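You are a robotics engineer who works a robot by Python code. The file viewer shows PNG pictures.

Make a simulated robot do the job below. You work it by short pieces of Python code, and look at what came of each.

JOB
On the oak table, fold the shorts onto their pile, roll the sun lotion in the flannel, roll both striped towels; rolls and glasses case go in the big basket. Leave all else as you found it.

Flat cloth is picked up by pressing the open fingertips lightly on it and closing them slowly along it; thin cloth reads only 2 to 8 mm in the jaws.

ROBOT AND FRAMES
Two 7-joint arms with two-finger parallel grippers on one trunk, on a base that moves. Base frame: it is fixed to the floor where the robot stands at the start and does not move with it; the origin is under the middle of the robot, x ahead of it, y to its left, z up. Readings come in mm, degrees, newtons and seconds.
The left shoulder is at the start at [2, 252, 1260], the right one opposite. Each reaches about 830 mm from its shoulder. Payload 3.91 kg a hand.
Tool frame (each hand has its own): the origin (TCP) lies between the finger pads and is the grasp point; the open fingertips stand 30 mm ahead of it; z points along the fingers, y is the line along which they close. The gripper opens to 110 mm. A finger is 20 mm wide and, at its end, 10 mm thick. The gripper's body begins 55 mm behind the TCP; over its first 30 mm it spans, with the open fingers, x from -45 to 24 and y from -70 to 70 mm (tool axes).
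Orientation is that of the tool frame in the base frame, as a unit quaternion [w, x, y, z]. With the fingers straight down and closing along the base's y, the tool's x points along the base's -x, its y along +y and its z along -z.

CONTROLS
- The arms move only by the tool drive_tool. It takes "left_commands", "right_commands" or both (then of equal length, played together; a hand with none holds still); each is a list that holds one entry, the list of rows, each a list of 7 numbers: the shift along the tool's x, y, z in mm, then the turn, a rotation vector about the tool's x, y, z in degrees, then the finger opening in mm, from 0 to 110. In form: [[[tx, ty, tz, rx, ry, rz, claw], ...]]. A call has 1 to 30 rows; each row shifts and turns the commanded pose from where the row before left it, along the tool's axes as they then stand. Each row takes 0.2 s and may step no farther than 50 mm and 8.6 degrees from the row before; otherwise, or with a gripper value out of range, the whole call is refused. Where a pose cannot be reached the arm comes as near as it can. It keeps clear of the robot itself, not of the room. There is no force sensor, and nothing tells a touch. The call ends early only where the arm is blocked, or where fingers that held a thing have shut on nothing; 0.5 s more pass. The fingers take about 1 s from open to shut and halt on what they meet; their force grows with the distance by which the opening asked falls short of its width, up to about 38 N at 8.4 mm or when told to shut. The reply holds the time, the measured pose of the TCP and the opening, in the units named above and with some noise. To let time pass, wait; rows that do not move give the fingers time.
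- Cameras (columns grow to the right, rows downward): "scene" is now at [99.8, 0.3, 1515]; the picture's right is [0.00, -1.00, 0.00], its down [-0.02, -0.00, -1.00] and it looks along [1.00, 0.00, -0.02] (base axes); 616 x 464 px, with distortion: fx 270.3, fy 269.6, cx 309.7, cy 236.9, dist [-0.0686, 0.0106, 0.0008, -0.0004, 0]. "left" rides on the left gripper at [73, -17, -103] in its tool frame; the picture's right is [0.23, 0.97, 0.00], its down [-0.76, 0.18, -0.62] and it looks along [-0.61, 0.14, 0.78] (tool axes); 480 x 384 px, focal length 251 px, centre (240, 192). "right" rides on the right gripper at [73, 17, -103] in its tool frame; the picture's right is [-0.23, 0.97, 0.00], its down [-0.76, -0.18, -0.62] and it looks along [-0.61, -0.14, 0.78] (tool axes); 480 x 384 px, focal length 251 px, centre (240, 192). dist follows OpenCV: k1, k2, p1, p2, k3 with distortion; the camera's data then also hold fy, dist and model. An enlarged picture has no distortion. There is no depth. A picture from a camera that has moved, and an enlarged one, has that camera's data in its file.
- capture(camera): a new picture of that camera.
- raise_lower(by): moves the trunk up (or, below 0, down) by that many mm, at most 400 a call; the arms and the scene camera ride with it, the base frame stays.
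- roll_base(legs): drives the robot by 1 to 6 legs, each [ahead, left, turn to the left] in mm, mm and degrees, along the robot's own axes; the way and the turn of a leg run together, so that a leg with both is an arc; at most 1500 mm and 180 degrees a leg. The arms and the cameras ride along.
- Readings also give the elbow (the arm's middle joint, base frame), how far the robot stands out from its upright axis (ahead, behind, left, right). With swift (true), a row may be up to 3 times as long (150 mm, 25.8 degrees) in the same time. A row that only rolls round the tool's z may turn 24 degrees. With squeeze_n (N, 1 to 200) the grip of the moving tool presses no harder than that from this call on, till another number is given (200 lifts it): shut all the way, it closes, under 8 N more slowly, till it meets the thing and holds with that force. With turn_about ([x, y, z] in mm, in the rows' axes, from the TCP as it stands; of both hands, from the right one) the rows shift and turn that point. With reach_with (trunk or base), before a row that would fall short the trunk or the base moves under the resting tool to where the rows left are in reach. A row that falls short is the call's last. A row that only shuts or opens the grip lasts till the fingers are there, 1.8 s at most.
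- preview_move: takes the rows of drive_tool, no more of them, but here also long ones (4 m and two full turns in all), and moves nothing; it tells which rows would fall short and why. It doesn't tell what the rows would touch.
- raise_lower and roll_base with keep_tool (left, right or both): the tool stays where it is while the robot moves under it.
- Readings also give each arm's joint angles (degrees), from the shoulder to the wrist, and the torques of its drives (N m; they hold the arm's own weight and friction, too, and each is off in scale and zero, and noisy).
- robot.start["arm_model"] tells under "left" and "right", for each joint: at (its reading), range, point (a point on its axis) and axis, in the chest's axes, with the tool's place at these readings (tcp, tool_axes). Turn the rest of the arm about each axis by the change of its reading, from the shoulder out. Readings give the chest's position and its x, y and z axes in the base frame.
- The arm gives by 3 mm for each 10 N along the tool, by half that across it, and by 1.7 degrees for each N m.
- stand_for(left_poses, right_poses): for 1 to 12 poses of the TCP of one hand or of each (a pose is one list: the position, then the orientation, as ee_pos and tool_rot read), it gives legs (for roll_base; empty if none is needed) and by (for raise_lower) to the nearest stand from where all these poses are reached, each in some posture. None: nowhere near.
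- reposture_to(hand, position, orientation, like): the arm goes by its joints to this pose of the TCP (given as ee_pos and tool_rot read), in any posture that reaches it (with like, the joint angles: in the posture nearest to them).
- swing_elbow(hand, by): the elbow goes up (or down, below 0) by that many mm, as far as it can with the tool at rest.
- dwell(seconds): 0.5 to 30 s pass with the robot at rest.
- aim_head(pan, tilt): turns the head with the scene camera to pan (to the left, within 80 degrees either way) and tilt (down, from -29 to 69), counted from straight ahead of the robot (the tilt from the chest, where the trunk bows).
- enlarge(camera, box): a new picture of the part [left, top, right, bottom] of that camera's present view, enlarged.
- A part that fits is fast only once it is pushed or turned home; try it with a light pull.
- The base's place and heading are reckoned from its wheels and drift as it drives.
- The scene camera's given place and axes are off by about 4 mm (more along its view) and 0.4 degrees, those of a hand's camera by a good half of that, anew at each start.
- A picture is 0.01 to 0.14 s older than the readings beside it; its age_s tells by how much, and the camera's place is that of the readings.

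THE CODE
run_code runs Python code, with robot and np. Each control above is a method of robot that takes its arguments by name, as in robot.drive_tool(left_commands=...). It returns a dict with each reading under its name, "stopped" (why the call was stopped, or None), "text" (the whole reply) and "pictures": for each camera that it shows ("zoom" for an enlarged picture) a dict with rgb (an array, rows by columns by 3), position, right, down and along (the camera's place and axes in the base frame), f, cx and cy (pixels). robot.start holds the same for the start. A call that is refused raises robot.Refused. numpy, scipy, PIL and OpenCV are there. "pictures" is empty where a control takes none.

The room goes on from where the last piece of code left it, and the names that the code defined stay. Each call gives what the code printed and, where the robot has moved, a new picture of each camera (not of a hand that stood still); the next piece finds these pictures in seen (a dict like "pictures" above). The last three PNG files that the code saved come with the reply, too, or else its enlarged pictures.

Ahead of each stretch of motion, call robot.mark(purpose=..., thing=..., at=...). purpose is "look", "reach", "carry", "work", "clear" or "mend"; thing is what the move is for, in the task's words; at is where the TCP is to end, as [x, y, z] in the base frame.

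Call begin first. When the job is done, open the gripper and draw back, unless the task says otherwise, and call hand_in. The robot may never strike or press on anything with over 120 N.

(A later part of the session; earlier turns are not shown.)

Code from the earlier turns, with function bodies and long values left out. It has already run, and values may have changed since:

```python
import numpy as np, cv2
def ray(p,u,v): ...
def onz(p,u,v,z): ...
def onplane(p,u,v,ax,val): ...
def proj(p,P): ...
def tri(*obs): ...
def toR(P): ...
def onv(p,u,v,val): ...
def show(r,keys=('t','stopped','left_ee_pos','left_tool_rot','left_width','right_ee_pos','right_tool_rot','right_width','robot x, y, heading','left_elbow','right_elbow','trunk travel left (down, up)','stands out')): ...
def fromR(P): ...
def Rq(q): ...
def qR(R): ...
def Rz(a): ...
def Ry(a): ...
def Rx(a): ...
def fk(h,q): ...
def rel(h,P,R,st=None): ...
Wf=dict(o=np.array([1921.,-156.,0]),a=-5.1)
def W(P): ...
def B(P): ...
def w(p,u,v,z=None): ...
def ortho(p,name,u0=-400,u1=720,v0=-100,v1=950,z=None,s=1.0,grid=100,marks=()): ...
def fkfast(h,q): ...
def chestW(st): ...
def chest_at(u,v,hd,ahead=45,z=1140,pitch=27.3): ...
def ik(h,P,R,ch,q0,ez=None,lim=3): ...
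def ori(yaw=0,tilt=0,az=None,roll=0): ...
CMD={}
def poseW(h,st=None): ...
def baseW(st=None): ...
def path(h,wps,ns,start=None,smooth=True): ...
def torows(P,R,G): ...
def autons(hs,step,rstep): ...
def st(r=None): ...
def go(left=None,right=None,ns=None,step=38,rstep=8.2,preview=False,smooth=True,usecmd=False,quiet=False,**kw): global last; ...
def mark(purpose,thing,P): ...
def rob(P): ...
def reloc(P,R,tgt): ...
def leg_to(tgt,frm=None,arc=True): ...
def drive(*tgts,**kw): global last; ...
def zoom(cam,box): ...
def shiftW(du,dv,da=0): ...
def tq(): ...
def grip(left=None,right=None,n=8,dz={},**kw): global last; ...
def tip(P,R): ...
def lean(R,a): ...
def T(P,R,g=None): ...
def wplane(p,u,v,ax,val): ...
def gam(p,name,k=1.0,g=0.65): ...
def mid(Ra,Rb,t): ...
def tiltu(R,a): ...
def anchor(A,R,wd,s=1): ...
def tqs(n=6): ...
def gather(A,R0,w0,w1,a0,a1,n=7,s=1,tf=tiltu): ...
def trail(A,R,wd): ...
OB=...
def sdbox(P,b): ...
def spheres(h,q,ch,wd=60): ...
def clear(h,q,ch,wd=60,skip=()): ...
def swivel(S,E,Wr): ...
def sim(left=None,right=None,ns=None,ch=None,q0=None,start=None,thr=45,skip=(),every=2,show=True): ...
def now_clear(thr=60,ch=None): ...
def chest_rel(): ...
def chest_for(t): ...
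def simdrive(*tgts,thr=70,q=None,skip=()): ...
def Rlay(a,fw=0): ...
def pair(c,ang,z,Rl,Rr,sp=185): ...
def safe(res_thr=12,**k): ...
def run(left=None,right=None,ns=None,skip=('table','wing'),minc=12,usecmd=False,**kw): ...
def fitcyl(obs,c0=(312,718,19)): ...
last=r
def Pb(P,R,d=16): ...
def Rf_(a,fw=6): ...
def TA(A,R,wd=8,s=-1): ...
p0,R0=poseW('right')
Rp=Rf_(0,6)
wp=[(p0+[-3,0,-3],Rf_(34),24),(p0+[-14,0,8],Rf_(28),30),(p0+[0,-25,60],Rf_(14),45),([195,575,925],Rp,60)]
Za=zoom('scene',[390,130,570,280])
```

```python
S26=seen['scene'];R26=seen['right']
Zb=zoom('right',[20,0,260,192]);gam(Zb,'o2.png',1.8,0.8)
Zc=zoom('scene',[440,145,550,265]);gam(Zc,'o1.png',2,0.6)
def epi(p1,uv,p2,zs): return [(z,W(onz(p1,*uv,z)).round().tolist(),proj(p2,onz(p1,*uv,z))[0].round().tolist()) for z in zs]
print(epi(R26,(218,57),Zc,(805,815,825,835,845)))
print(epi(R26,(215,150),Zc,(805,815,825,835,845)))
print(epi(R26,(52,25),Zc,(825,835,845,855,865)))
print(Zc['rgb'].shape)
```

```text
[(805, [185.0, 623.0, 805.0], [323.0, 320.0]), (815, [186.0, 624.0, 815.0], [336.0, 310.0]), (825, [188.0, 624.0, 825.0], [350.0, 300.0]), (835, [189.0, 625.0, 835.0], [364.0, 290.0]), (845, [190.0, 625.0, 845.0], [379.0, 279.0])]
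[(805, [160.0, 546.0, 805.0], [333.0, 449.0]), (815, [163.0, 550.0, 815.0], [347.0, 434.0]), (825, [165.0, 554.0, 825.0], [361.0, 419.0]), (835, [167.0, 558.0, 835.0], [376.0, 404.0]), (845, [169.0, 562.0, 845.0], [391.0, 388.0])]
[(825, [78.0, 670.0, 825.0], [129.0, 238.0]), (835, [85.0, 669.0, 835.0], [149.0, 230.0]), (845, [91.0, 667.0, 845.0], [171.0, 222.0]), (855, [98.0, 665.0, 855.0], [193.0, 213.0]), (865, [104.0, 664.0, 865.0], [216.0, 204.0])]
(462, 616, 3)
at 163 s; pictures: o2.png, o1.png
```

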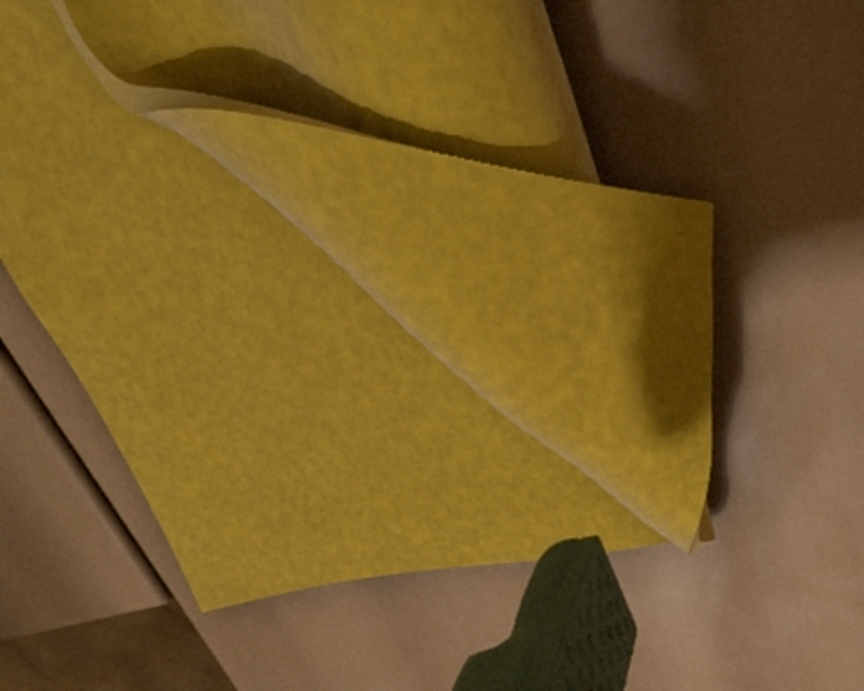

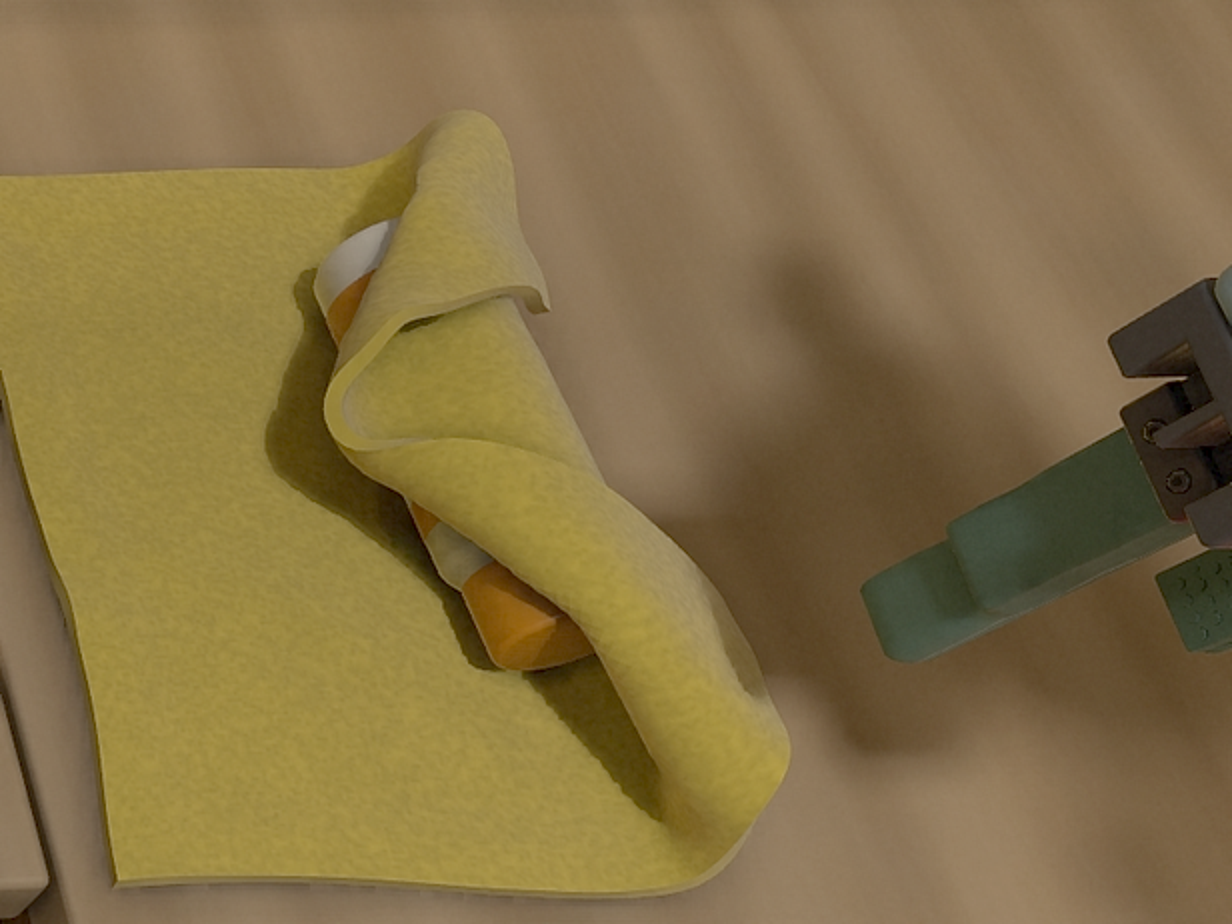

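```python
Rs=Rf_(-8,6)
wp=[T([197,640,875],Rs,0),T([195,654,821],Rs,0),T([192,625,824],Rs),T([178,596,834],Rs),T([140,576,840],Rs),T([92,560,834],Rs),T([85,560,885],Rs)]
mark('mend','flannel corner',wp[-2][0])
r=run(right=wp,ns=[4,3,2,2,2,3,2],minc=8)
Zc=zoom('scene',[410,145,550,275]);gam(Zc,'o1.png',1.6,0.6)
```

```text
sim right {}
[4, 3, 2, 2, 2, 3, 2] every row is in reach
right err [-0.4  0.6 -1.3] 0.6
 left: p[-364.2  534.6  965.4] z[-0.0, 0.0, -1.0] y[-1.0, 0.0, 0.0] w 59.7 elbow[-671.8  535.9 1179.9] q[129, 41, -96, 135, 97, -85, 96]
 right: p[ 88.8 557.5 913.2] z[-0.13, 0.1, -0.99] y[0.99, 0.01, -0.13] w 0.0 elbow[ 336.3  328.5 1139.9] q[129, 77, -108, 132, -93, 73, 52]
 t 167.7 base [-238.3  186.4   87.6] chest z 1138.0 stopped None
at 168 s; pictures: scene, right, o1.png
```

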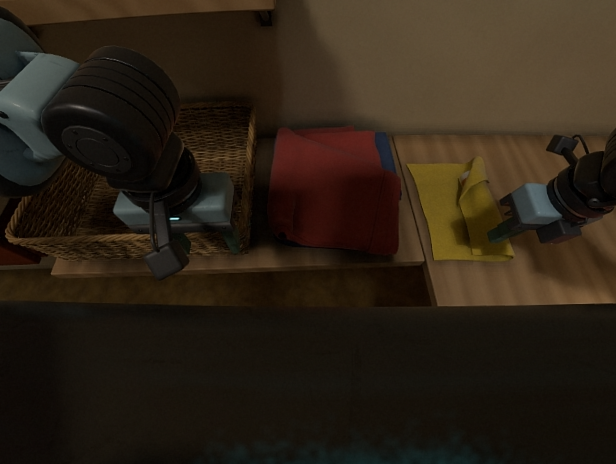

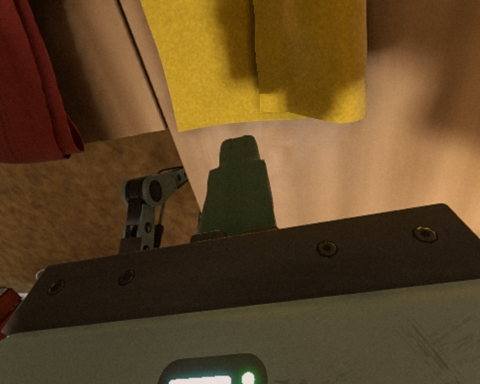

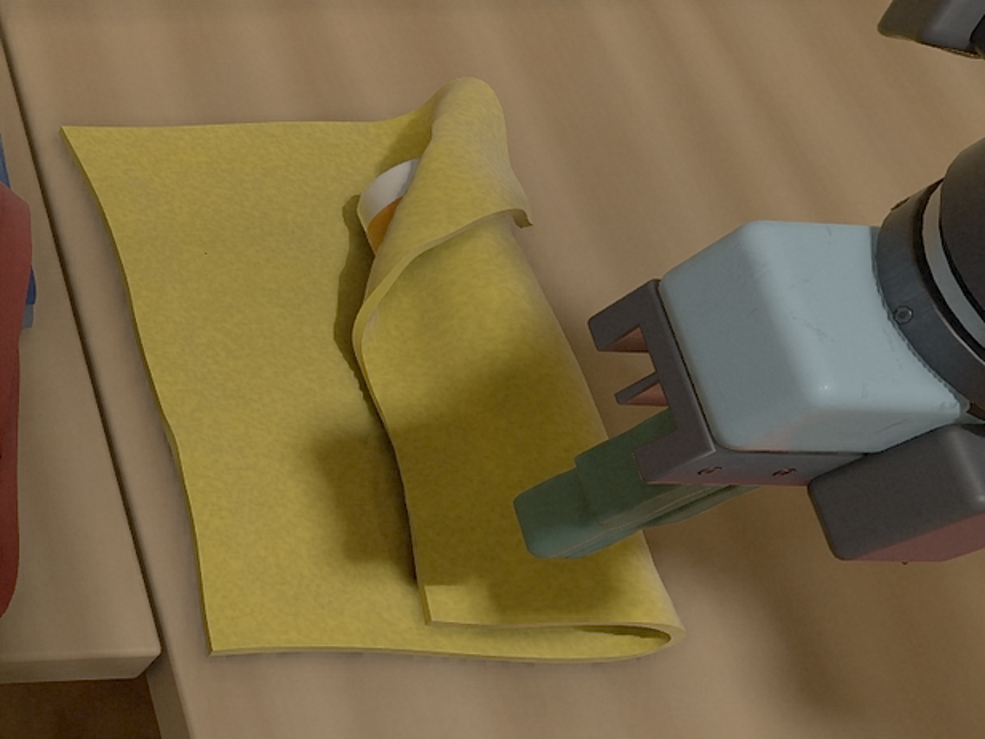

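```python
print([wplane(Zc,530/1.6,225/1.6,0,u) for u in(180,187,195)], w(Zc,468/1.6,78/1.6,850))
Rs=Rf_(-8,15)
wp=[T([150,630,895],Rs,0),T([195,690,870],Rs,0),T([196,700,822],Rs,0),T([193,733,825],Rs),T([180,764,834],Rs),T([140,786,840],Rs),T([92,802,834],Rs),T([95,775,885],Rs),T([135,690,895],Rf_(0,6),70)]
mark('mend','flannel corner',wp[-3][0])
r=run(right=wp,ns=[3,3,3,2,2,2,3,2,4],minc=8)
Zc=zoom('scene',[410,145,550,275]);gam(Zc,'o1.png',1.6,0.6)
```

```text
[array([180. , 724.2, 827.8]), array([187. , 730.2, 820.1]), array([195. , 737.2, 811.3])] [162.4 782.2 850. ]
 sim right {'wallL': (41, 'cam', 18)}
[3, 3, 3, 2, 2, 2, 3, 2, 4] every row is in reach
right err [-0.4 -0.5  0.3] 0.5
 left: p[-364.2  534.4  965.5] z[-0.0, 0.0, -1.0] y[-1.0, -0.0, 0.0] w 59.7 elbow[-671.8  535.9 1179.9] q[129, 41, -96, 135, 97, -85, 96]
 right: p[134.6 686.4 925.1] z[-0.01, 0.11, -0.99] y[1.0, 0.01, -0.01] w 69.9 elbow[ 299.2  409.5 1167.1] q[133, 61, -112, 103, -88, 75, 39]
 t 172.9 base [-238.3  186.4   87.6] chest z 1138.3 stopped None
at 173 s; pictures: scene, right, o1.png
```

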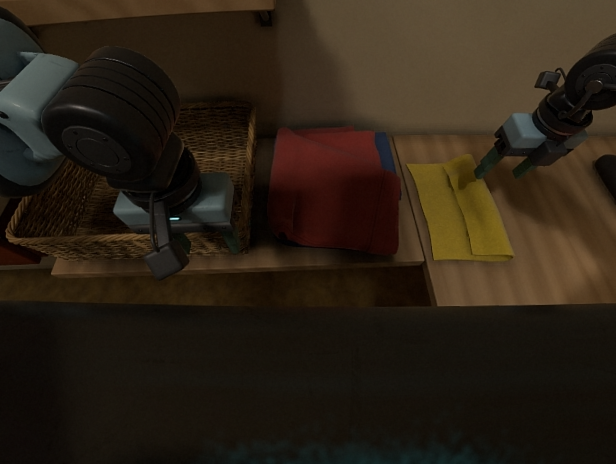

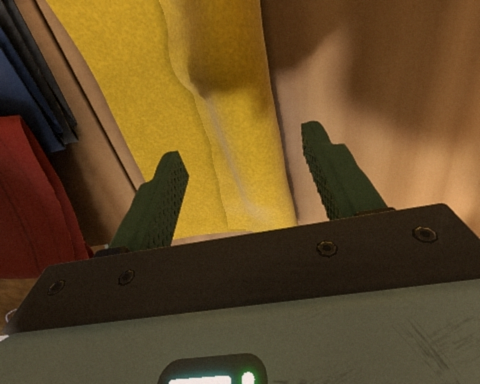

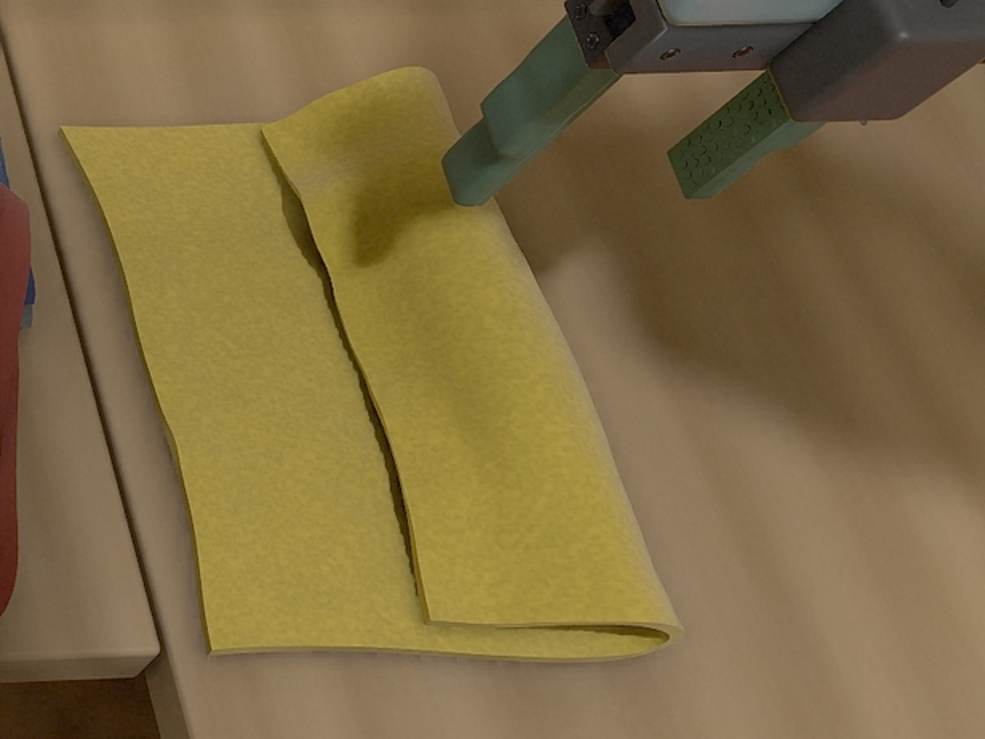

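```python
S27=seen['scene'];R27=seen['right']
ortho(R27,'o2.png',u0=-20,u1=260,v1=820,v0=520,s=2.6,z=810,grid=20)
print('cam',W(R27['position']))
print(epi(R27,(190,85),Zc,(805,812,820,830)))
print(epi(R27,(160,10),Zc,(805,812,820,830)))
print(epi(R27,(228,230),Zc,(805,812,820,830)))
for uv in [(262,10),(272,90),(287,180),(296,220)]: print(w(R27,*uv,822))
for uv in [(520,255),(580,375),(620,480),(683,625)]: print('scene sil',w(Zc,uv[0]/1.6,uv[1]/1.6,842))
```

```text
cam [ 152.8  747.8 1034.2]
[(805, [95.0, 721.0, 805.0], [185.0, 172.0]), (812, [97.0, 722.0, 812.0], [192.0, 164.0]), (820, [99.0, 723.0, 820.0], [201.0, 155.0]), (830, [102.0, 724.0, 830.0], [212.0, 143.0])]
[(805, [90.0, 775.0, 805.0], [155.0, 108.0]), (812, [92.0, 775.0, 812.0], [162.0, 102.0]), (820, [95.0, 774.0, 820.0], [171.0, 95.0]), (830, [97.0, 772.0, 830.0], [183.0, 85.0])]
[(805, [87.0, 556.0, 805.0], [255.0, 403.0]), (812, [89.0, 562.0, 812.0], [261.0, 388.0]), (820, [92.0, 569.0, 820.0], [269.0, 371.0]), (830, [95.0, 577.0, 830.0], [279.0, 350.0])]
[163.7 757.8 822. ]
[162.5 705.3 822. ]
[164. 621. 822.]
[167.4 570.  822. ]
scene sil [158.3 698.8 842. ]
scene sil [160.3 643.7 842. ]
scene sil [157.5 599.7 842. ]
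scene sil [156.5 544.2 842. ]
at 173 s; pictures: o2.png
```

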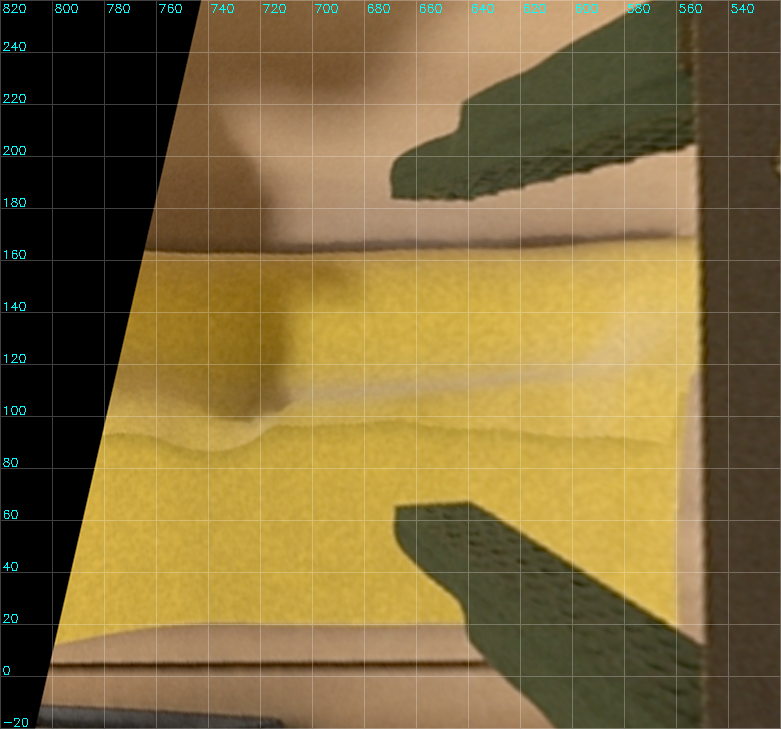

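```python
R0=Rf_(0,3)
mark('work','sun lotion in flannel',[230,680,836])
wp=[T([128,680,860],R0,80),T([128,680,806],R0,80),T([133,680,806],R0,68),T([138,680,806],R0,56),T([140,680,806],R0,50),T([140,680,806],R0,0)]
r=run(right=wp,ns=[2,3,1,1,1,1],squeeze_n=10)
Zc=zoom('scene',[410,145,550,275]);gam(Zc,'o1.png',1.6,0.6)
```

```text
sim right {}
[2, 3, 1, 1, 1, 1] every row is in reach
right err [-0.1  0.  -0.1] 0.5
 left: p[-364.3  534.5  965.5] z[-0.0, 0.0, -1.0] y[-1.0, 0.0, 0.0] w 59.7 elbow[-671.8  535.9 1179.9] q[129, 41, -96, 135, 97, -85, 96]
 right: p[139.9 678.4 835.9] z[0.0, 0.05, -1.0] y[1.0, -0.0, 0.0] w 45.2 elbow[ 291.6  424.9 1137. ] q[124, 58, -116, 99, -92, 67, 39]
 t 176.7 base [-238.3  186.4   87.6] chest z 1138.1 stopped None
at 177 s; pictures: scene, right, o1.png
```

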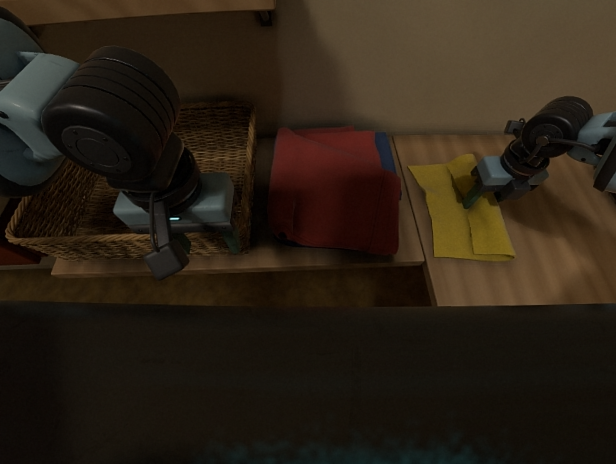

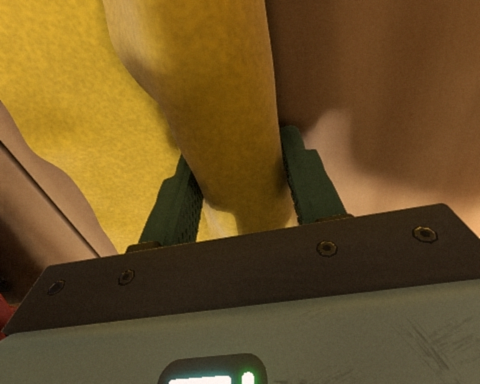

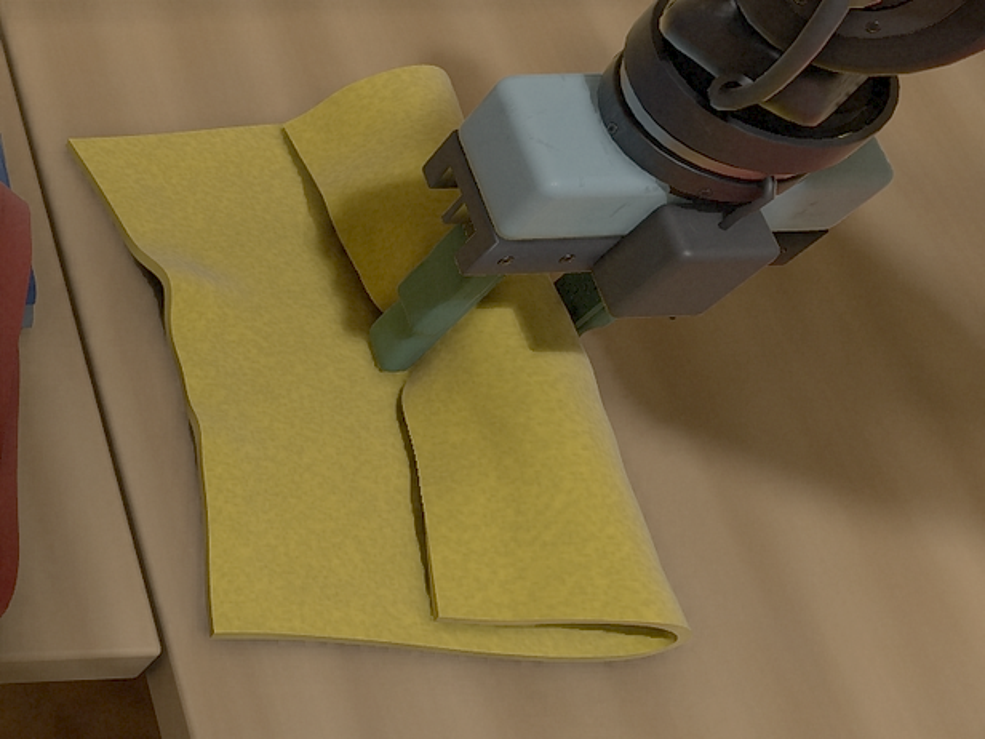

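```python
def C3(c,a,g=None,d=22,fw=3):
    R=Rf_(a,fw);return (np.array(c,float)-d*R[:,2],R,g)
wp=[T([140,680,808],R0,53),C3([140,680,824.5],0,53),C3([140,680,824.5],0,0)]
r=go(right=wp,ns=[1,2,1],quiet=True);print(last['right_width'])
wp=[C3([175,680,842],12),C3([235,680,856],36),C3([250,680,858],56),C3([232,680,842],62),C3([222,680,835],62)]
r=run(right=wp,ns=[3,4,3,2,2])
Zc=zoom('scene',[410,130,590,280]);gam(Zc,'o1.png',1.6,0.6)
```

```text
45.5
 sim right {'pile': (23, 'wrist', 14)}
[3, 4, 3, 2, 2] every row is in reach
right err [0.5 0.6 0.9] 0.5
 left: p[-364.3  534.4  965.5] z[-0.0, 0.0, -1.0] y[-1.0, 0.0, 0.0] w 59.7 elbow[-671.8  535.9 1179.9] q[129, 41, -96, 135, 97, -85, 96]
 right: p[203.1 680.1 846.2] z[0.89, 0.03, -0.46] y[0.47, -0.05, 0.88] w 44.9 elbow[ 213.1  507.4 1123.1] q[120, 38, -129, 95, -126, 105, 63]
 t 181.7 base [-238.3  186.4   87.6] chest z 1138.4 stopped None
at 182 s; pictures: scene, right, o1.png
```

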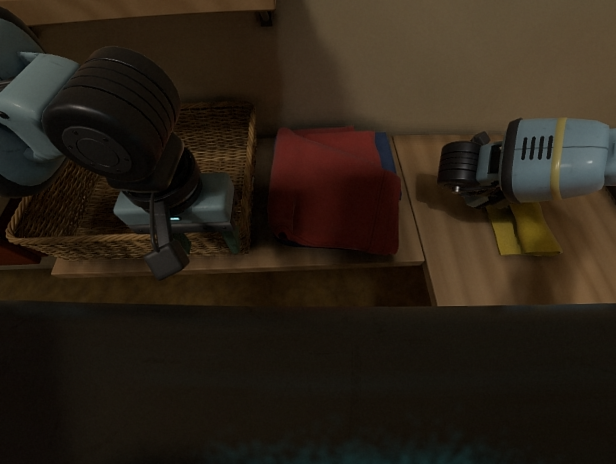

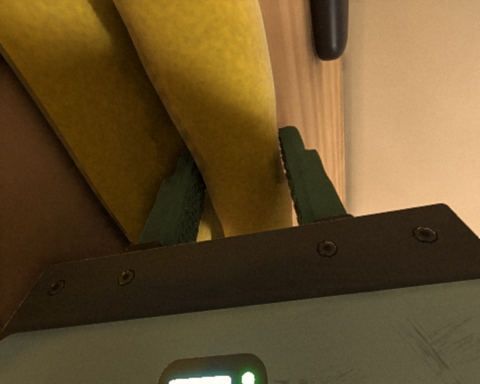

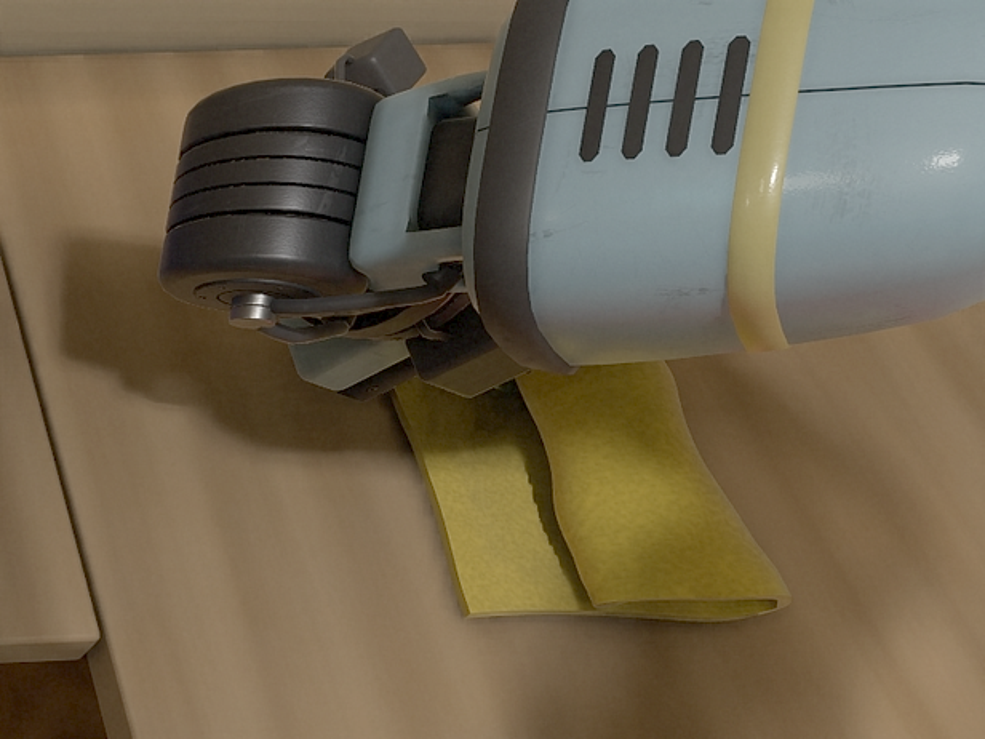

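```python
p0,R0=CMD['right'];y=R0[:,1];z=R0[:,2]
wp=[(p0+5*y,R0,55),(p0+5*y-24*z,R0,57),C3([222,680,866],30,66),C3([226,680,862],-5,68),C3([228,680,858],-28,68)]
r=run(right=wp,ns=[1,2,4,5,3],usecmd=True)
Zc=zoom('scene',[410,130,590,280]);gam(Zc,'o1.png',1.6,0.6)
R28=seen['right'];ortho(R28,'o2.png',u0=100,u1=340,v1=820,v0=520,s=2.4,z=826,grid=20)
```

```text
sim right {'pile': (25, 'wrist', 2)}
[1, 2, 4, 5, 3] every row is in reach
right err [-0.1  0.4  0.2] 0.3
 left: p[-364.4  534.2  965.6] z[-0.0, 0.0, -1.0] y[-1.0, 0.0, 0.0] w 59.7 elbow[-672.   535.8 1181. ] q[129, 41, -97, 135, 97, -85, 96]
 right: p[238.2 679.4 877.6] z[-0.47, 0.04, -0.88] y[0.88, 0.03, -0.47] w 66.7 elbow[ 320.4  371.4 1117.9] q[115, 69, -102, 76, -58, 73, -5]
 t 185.2 base [-238.3  186.4   87.6] chest z 1140.1 stopped None
at 185 s; pictures: scene, right, o1.png, o2.png
```

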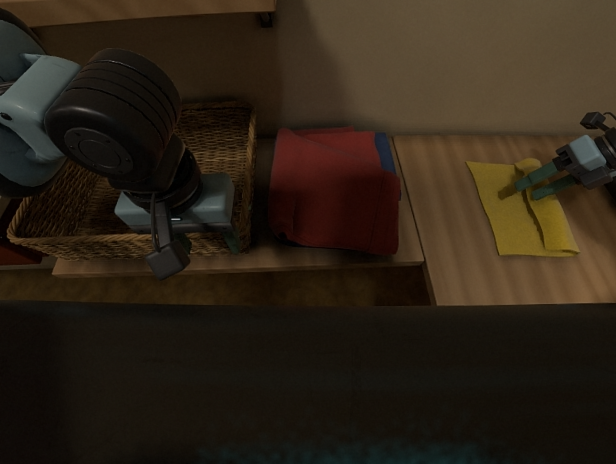

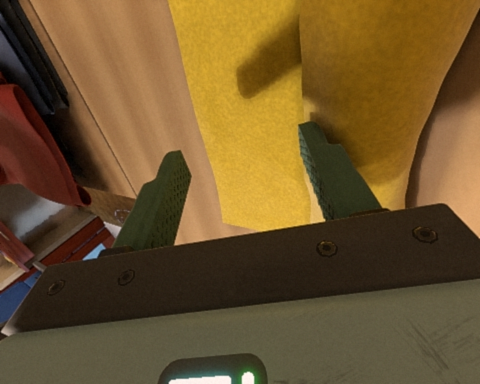

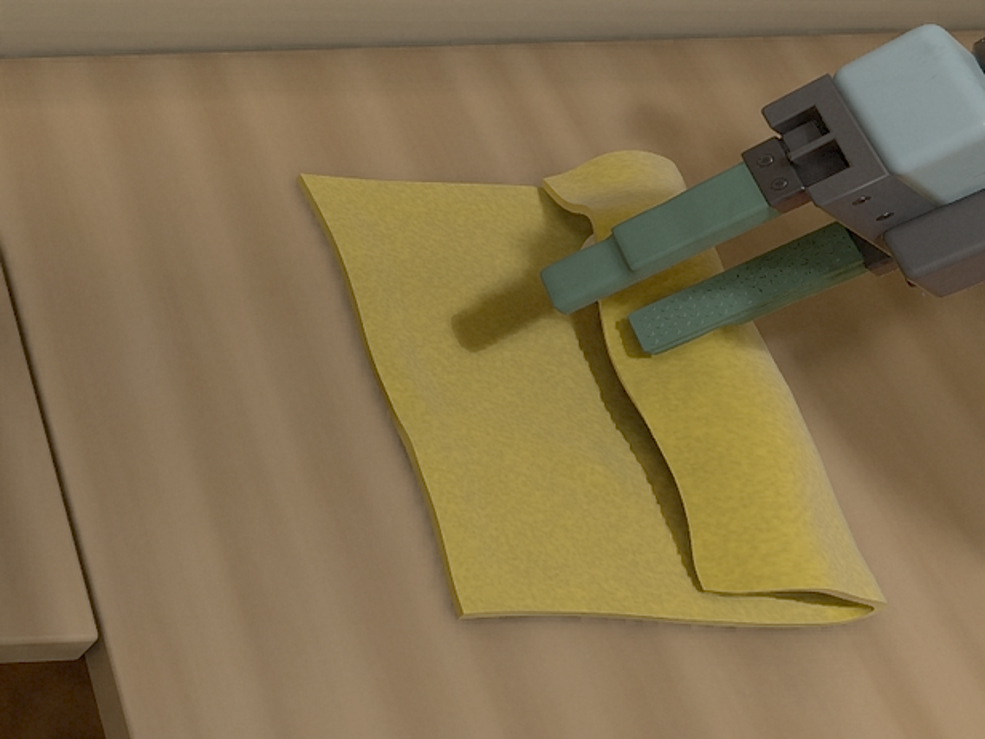

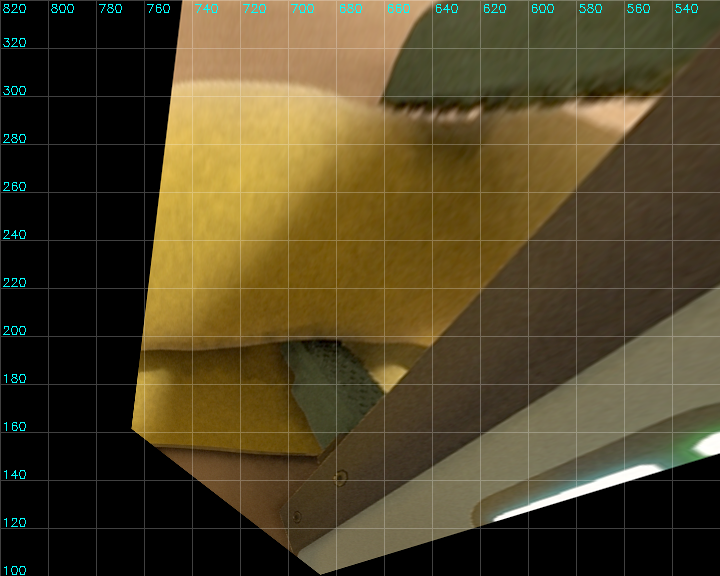

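```python
R28=seen['right'];S28=seen['scene']
print('cam',W(R28['position']))
def axis_u(p,uv,r,side,z=824.5):
    o,d=ray(p,*uv);o=W(o);d=Rz(Wf['a']).T@d
    n=np.array([-d[2],d[0]]);n/=np.linalg.norm(n)   # in (u,z)
    u=o[0]+(side*r-(z-o[2])*n[1])/n[0];t=((u-o[0])*d[0]+(z-o[2])*d[2])/(d[0]**2+d[2]**2)
    return round(u,1),round(o[1]+d[1]*t)
for uv in [(478,10),(440,90),(415,155)]: print('back',axis_u(R28,uv,23,-1))
for uv in [(300,10),(302,70),(302,115)]: print('front',axis_u(R28,uv,23,1))
for uv in [(720,262),(770,350),(820,460)]: print('scene back',axis_u(Zc,(uv[0]/1.6,uv[1]/1.6),23,-1))
print('end',w(R28,170,10,804),w(R28,222,222,804))
```

```text
cam [302.1 747.7 963.5]
back (np.float64(298.9), 731)
back (np.float64(293.8), 704)
back (np.float64(290.4), 672)
front (np.float64(281.1), 743)
front (np.float64(280.6), 718)
front (np.float64(279.4), 695)
scene back (np.float64(297.6), 715)
scene back (np.float64(295.7), 665)
scene back (np.float64(288.3), 609)
end [162.4 756.9 804. ] [147.2 557.8 804. ]
at 185 s; pictures: none, as the robot has not moved
```

```python
def stroke(u,zc=824.5,a0=-35,a1=38,r=23.5,lift=13,wd=46,vv=680,land=2.0,d=24.5,op=20):
    adv=np.radians(a1-a0)*r-6
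    A=[C3([u-2+16,vv,zc+23],a0,wd+op,d),C3([u-2,vv,zc+3],a0,wd+op-6,d),C3([u-1,vv,zc+0.5],a0,wd+4,d),C3([u-1,vv,zc+0.5],a0,0,d)]
    Bq=[C3([u-2,vv,zc+lift*.8],a0+14,0,d),C3([u-adv*.6,vv,zc+lift],a0+(a1-a0)*.62,0,d),C3([u-adv,vv,zc+lift],a1,0,d),C3([u-adv,vv,zc+land],a1,0,d)]
    return A,Bq,u-adv
A,Bq,u1=stroke(292)
mark('work','sun lotion in flannel',Bq[-1][0])
r=run(right=A,ns=[3,2,1,1],squeeze_n=10,quiet=True);print(last['right_width'],poseW('right')[0]-CMD['right'][0])
if r and 42<last['right_width']<52:
    r=run(right=Bq,ns=[2,4,4,2],usecmd=True)
Zc=zoom('scene',[430,130,610,280]);gam(Zc,'o1.png',1.6,0.6)
```

```text
sim right {}
[3, 2, 1, 1] every row is in reach
0.0 [ 0.9 -0.3  0.1]
at 190 s; pictures: scene, right, o1.png
```

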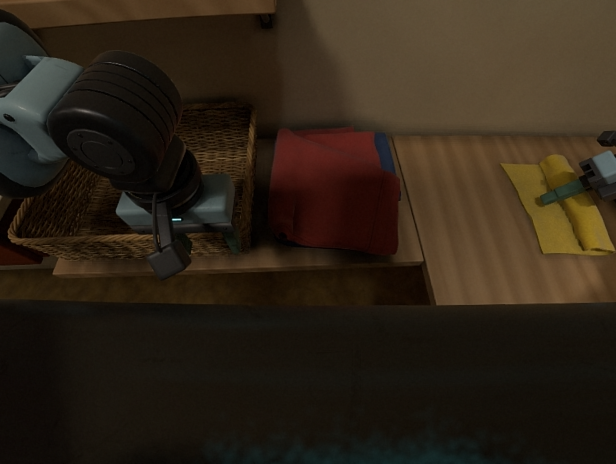

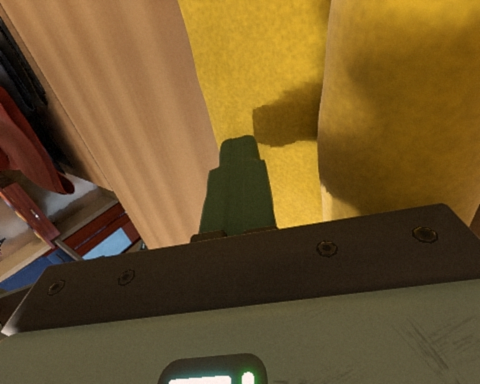

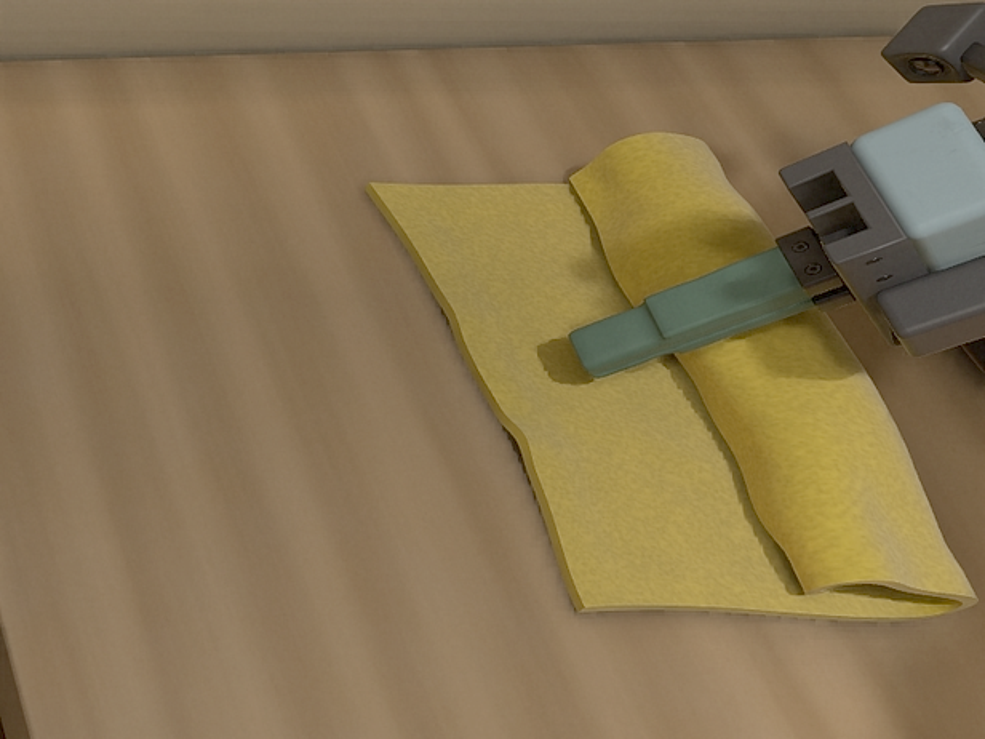

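```python
R29=robot.capture(camera='right')['pictures']['right']
for uv in [(330,10),(320,110),(322,170)]: print('front',axis_u(R29,uv,23,1))
for uv in [(760,215),(860,370),(905,460)]: print('scene back',axis_u(Zc,(uv[0]/1.6,uv[1]/1.6),23,-1))
print('end',w(R29,180,10,804),w(R29,215,140,804))
u0=np.mean([axis_u(Zc,(uv[0]/1.6,uv[1]/1.6),23,-1)[0] for uv in [(760,215),(860,370)]])-3
mark('mend','sun lotion in flannel',[u0,680,880])
r=run(right=[C3([290,680,868],-28,30),C3([u0+5,680,880],-18,68)],ns=[3,4])
R29=r['pictures']['right'];ortho(R29,'o2.png',u0=180,u1=440,v1=820,v0=520,s=2.4,z=826,grid=20);print('cam',W(R29['position']))
```

```text
front (np.float64(368.6), 742)
front (np.float64(365.2), 711)
front (np.float64(365.8), 685)
scene back (np.float64(382.4), 741)
scene back (np.float64(378.3), 651)
scene back (np.float64(370.7), 605)
end [255.1 753.3 804. ] [254.5 675.7 804. ]
 sim right {}
[3, 4] every row is in reach
right err [-0.9  0.7 -0.6] 0.4
 left: p[-364.2  534.7  965.5] z[-0.0, 0.0, -1.0] y[-1.0, 0.0, 0.0] w 59.7 elbow[-671.   535.8 1182. ] q[128, 41, -97, 135, 96, -84, 96]
 right: p[388.3 679.6 900.3] z[-0.31, 0.04, -0.95] y[0.95, 0.01, -0.31] w 67.9 elbow[ 306.8  400.3 1123.2] q[116, 64, -101, 45, -64, 86, -24]
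 t 191.9 base [-238.3  186.4   87.6] chest z 1141.4 stopped None
Traceback (most recent call last):
  File "code99", line 9, in <module>
    R29=r['pictures']['right'];ortho(R29,'o2.png',u0=180,u1=440,v1=820,v0=520,s=2.4,z=826,grid=20);print('cam',W(R29['position']))
        ~~~~~~~~~~~~~^^^^^^^^^
KeyError: 'right'
at 192 s; pictures: scene, right
```

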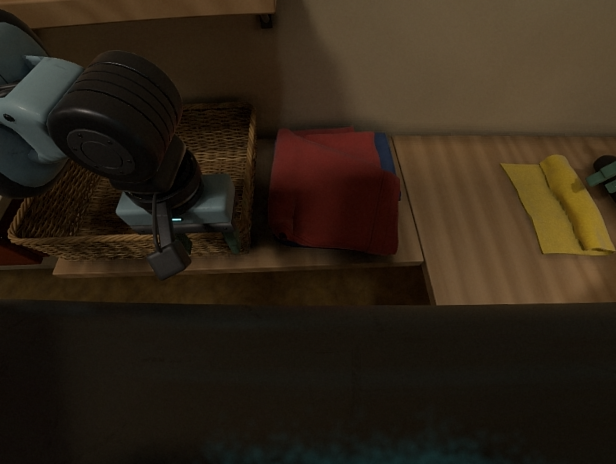

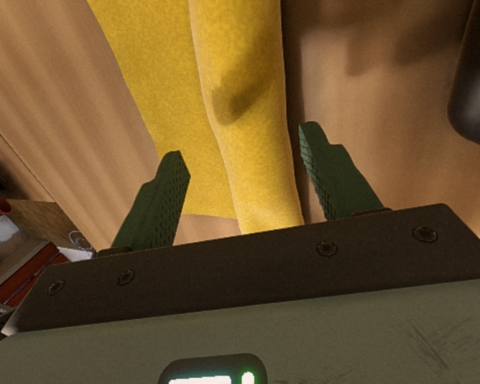

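```python
R29=seen['right']
print([axis_u(R29,uv,23,-1) for uv in [(281,10),(286,100),(294,180)]],[axis_u(R29,uv,23,1) for uv in [(190,10),(203,100),(225,180)]])
OB['case']=[495,585,655,835,800,845]
u0=axis_u(R29,(286,100),23,-1)[0]
A,Bq,u1=stroke(u0,a0=-20)
mark('work','sun lotion in flannel',Bq[-1][0])
r=run(right=A,ns=[2,2,1,1],squeeze_n=10,quiet=True);print(last['right_width'],poseW('right')[0]-CMD['right'][0])
if r and 42<last['right_width']<54:
    r=run(right=Bq,ns=[2,3,3,2],usecmd=True)
Zc=zoom('scene',[470,130,616,280]);gam(Zc,'o1.png',1.6,0.6)
```

```text
[(np.float64(378.9), 743), (np.float64(376.4), 691), (np.float64(376.0), 624)] [(np.float64(373.0), 754), (np.float64(364.4), 703), (np.float64(362.9), 635)]
 sim right {}
[2, 2, 1, 1] every row is in reach
44.7 [ 0.6 -0.2  0.6]
 sim right {}
[2, 3, 3, 2] every row is in reach
right err [ 0.6 -0.6  2.8] 0.7
 left: p[-364.7  534.1  965.6] z[-0.0, 0.0, -1.0] y[-1.0, 0.0, 0.0] w 59.7 elbow[-672.2  537.  1180.1] q[129, 41, -96, 135, 97, -85, 96]
 right: p[344.1 678.4 848.6] z[0.63, 0.04, -0.78] y[0.78, -0.03, 0.62] w 44.7 elbow[ 303.5  405.9 1135. ] q[125, 62, -124, 89, -123, 80, 36]
 t 196.7 base [-238.4  186.4   87.6] chest z 1137.9 stopped None
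at 197 s; pictures: scene, right, o1.png
```

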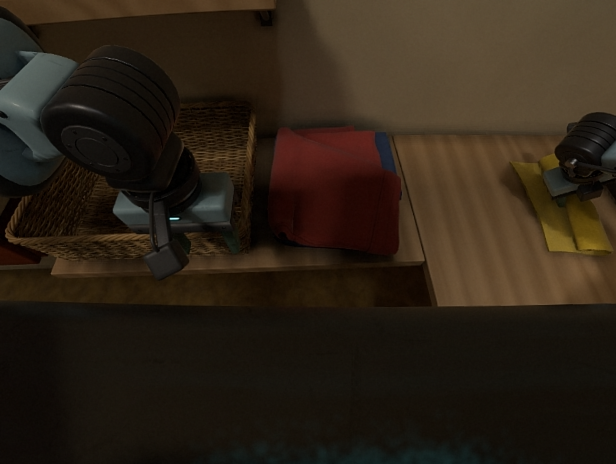

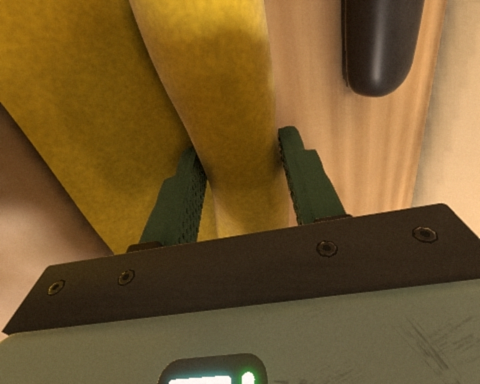

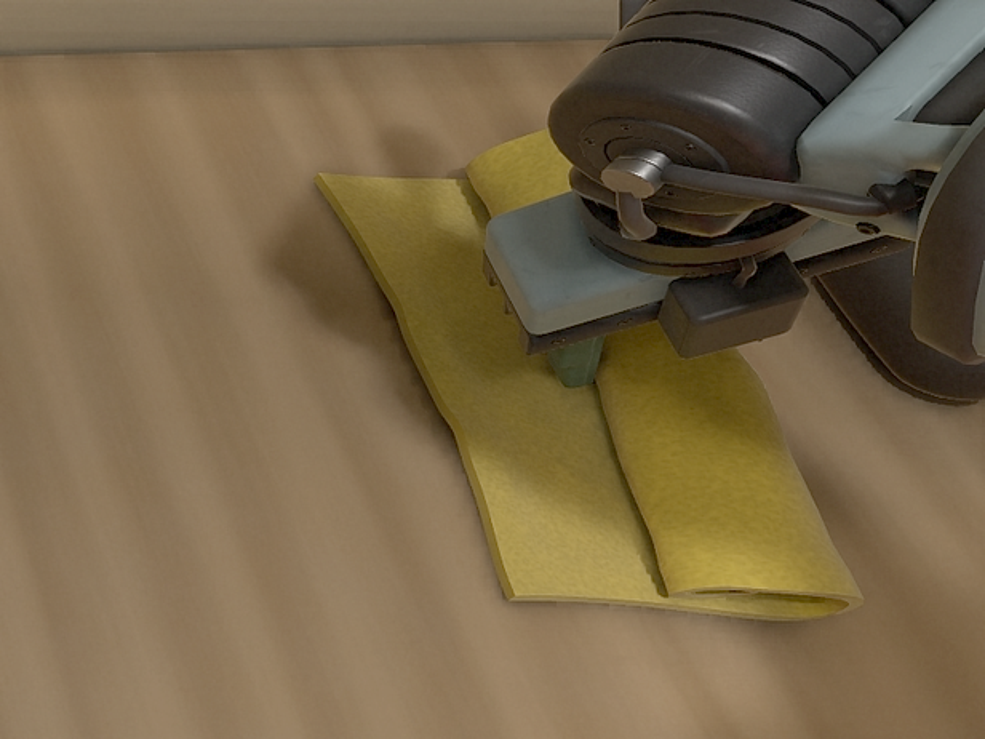

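```python
def back(u,zc=825.5,a0=-30,wd=46,vv=680):
    p0,R0=poseW('right');y=R0[:,1];z=R0[:,2]
    return [(p0+4*y+[0,0,.5],R0,wd+8),(p0+4*y-20*z,R0,wd+12),C3([u-12,vv,zc+40],14,wd+22,24.5),C3([u+12,vv,zc+40],a0+8,wd+24,24.5),C3([u+16,vv,zc+28],a0,wd+24,24.5)]
def look_roll():
    p=robot.capture(camera='right')['pictures']['right'];im=p['rgb'].astype(int);out=[]
    m=(im[...,0]>1.9*im[...,2])&(im[...,1]>0.74*im[...,0])&(im[...,0]>45)
    for row in (20,60,100):
        xs=np.where(cv2.medianBlur(m.astype(np.uint8),5)[row]>0)[0]
        out.append((axis_u(p,(xs.max(),row),24,-1,826),w(p,xs.min(),row,804)[0].round()))
    print(out);return out
r=run(right=back(359,a0=-26),ns=[1,2,3,5,2],usecmd=False)
o=look_roll()
Zc=zoom('scene',[470,130,616,280]);gam(Zc,'o1.png',1.6,0.6)
```

```text
sim right {}
[1, 2, 3, 5, 2] every row is in reach
right err [-0.   0.5 -3.1] 0.5
 left: p[-364.2  534.7  965.5] z[-0.0, 0.0, -1.0] y[-1.0, 0.0, 0.0] w 59.7 elbow[-672.2  537.  1180.1] q[129, 41, -96, 135, 97, -85, 96]
 right: p[385.7 679.4 872.4] z[-0.45, 0.05, -0.89] y[0.89, 0.02, -0.45] w 68.1 elbow[ 290.4  426.  1098.9] q[111, 58, -102, 31, -53, 90, -34]
 t 199.7 base [-238.3  186.4   87.6] chest z 1137.7 stopped None
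[((np.float64(357.3), 742), np.float64(112.0)), ((np.float64(354.2), 724), np.float64(258.0)), ((np.float64(335.0), 701), np.float64(55.0))]
at 200 s; pictures: scene, right, o1.png
```

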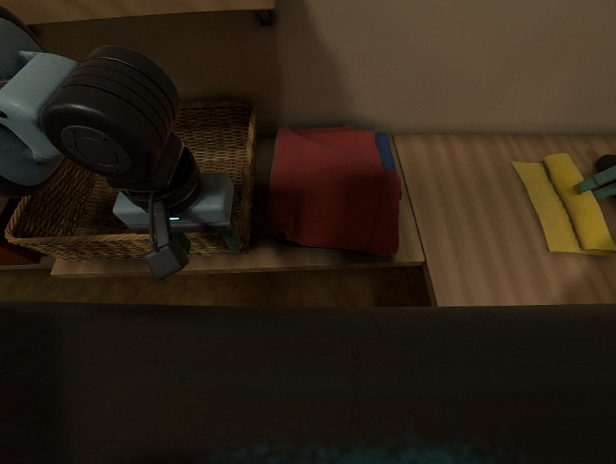

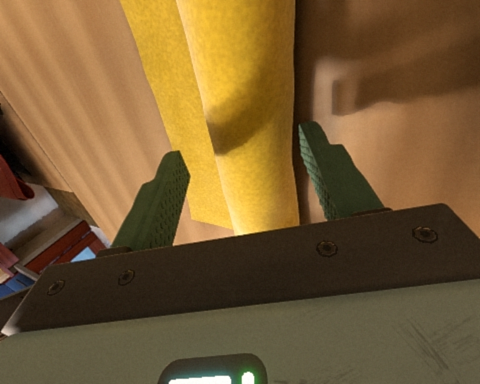

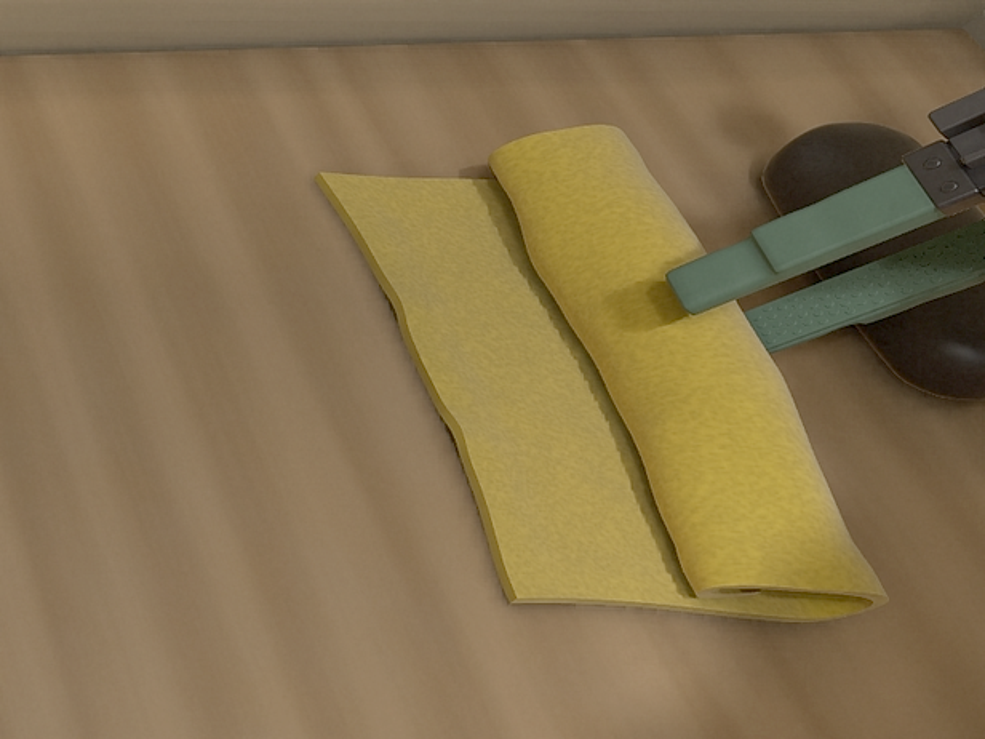

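```python
p=seen['right'];print([axis_u(p,uv,23.5,-1) for uv in [(295,20),(294,100),(297,200)]],[axis_u(p,uv,24,1) for uv in [(182,20),(205,110),(225,200)]],w(p,150,80,804))
u0=axis_u(p,(294,100),23.5,-1)[0]-1
A,Bq,u1=stroke(u0,zc=825,a0=-24,land=5,r=24.5);print(u0,u1)
mark('work','sun lotion in flannel',Bq[-1][0])
r=run(right=A[1:],ns=[3,1,1],squeeze_n=10,quiet=True);print(last['right_width'],poseW('right')[0]-CMD['right'][0])
if r and 42<last['right_width']<56:
    r=run(right=Bq,ns=[2,3,3,2],usecmd=True,quiet=True);print(last['right_width'],poseW('right')[0]-CMD['right'][0])
    r=run(right=back(u1+6,a0=-30,zc=828),ns=[1,2,3,5,2])
Zc=zoom('scene',[470,130,616,280]);gam(Zc,'o1.png',1.6,0.6)
```

```text
[(np.float64(380.6), 738), (np.float64(376.9), 700), (np.float64(373.1), 624)] [(np.float64(372.1), 749), (np.float64(370.4), 704), (np.float64(364.9), 634)] [277.7 718.  804. ]
375.9 355.3884486622061
 sim right {}
[3, 1, 1] every row is in reach
45.2 [1.  0.1 0. ]
 sim right {}
[2, 3, 3, 2] every row is in reach
45.2 [0.7 0.2 0.9]
 sim right {}
[1, 2, 3, 5, 2] every row is in reach
right err [-1.4 -1.5 -0.7] 0.5
 left: p[-364.2  534.3  965.6] z[-0.0, 0.0, -1.0] y[-1.0, 0.0, 0.0] w 59.7 elbow[-672.2  535.9 1181. ] q[129, 41, -96, 135, 97, -85, 96]
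 right: p[388.3 677.4 876.5] z[-0.5, 0.05, -0.86] y[0.87, 0.03, -0.5] w 68.1 elbow[ 272.7  446.5 1089. ] q[108, 53, -99, 18, -50, 96, -40]
 t 207.7 base [-238.3  186.3   87.6] chest z 1138.9 stopped None
at 208 s; pictures: scene, right, o1.png
```

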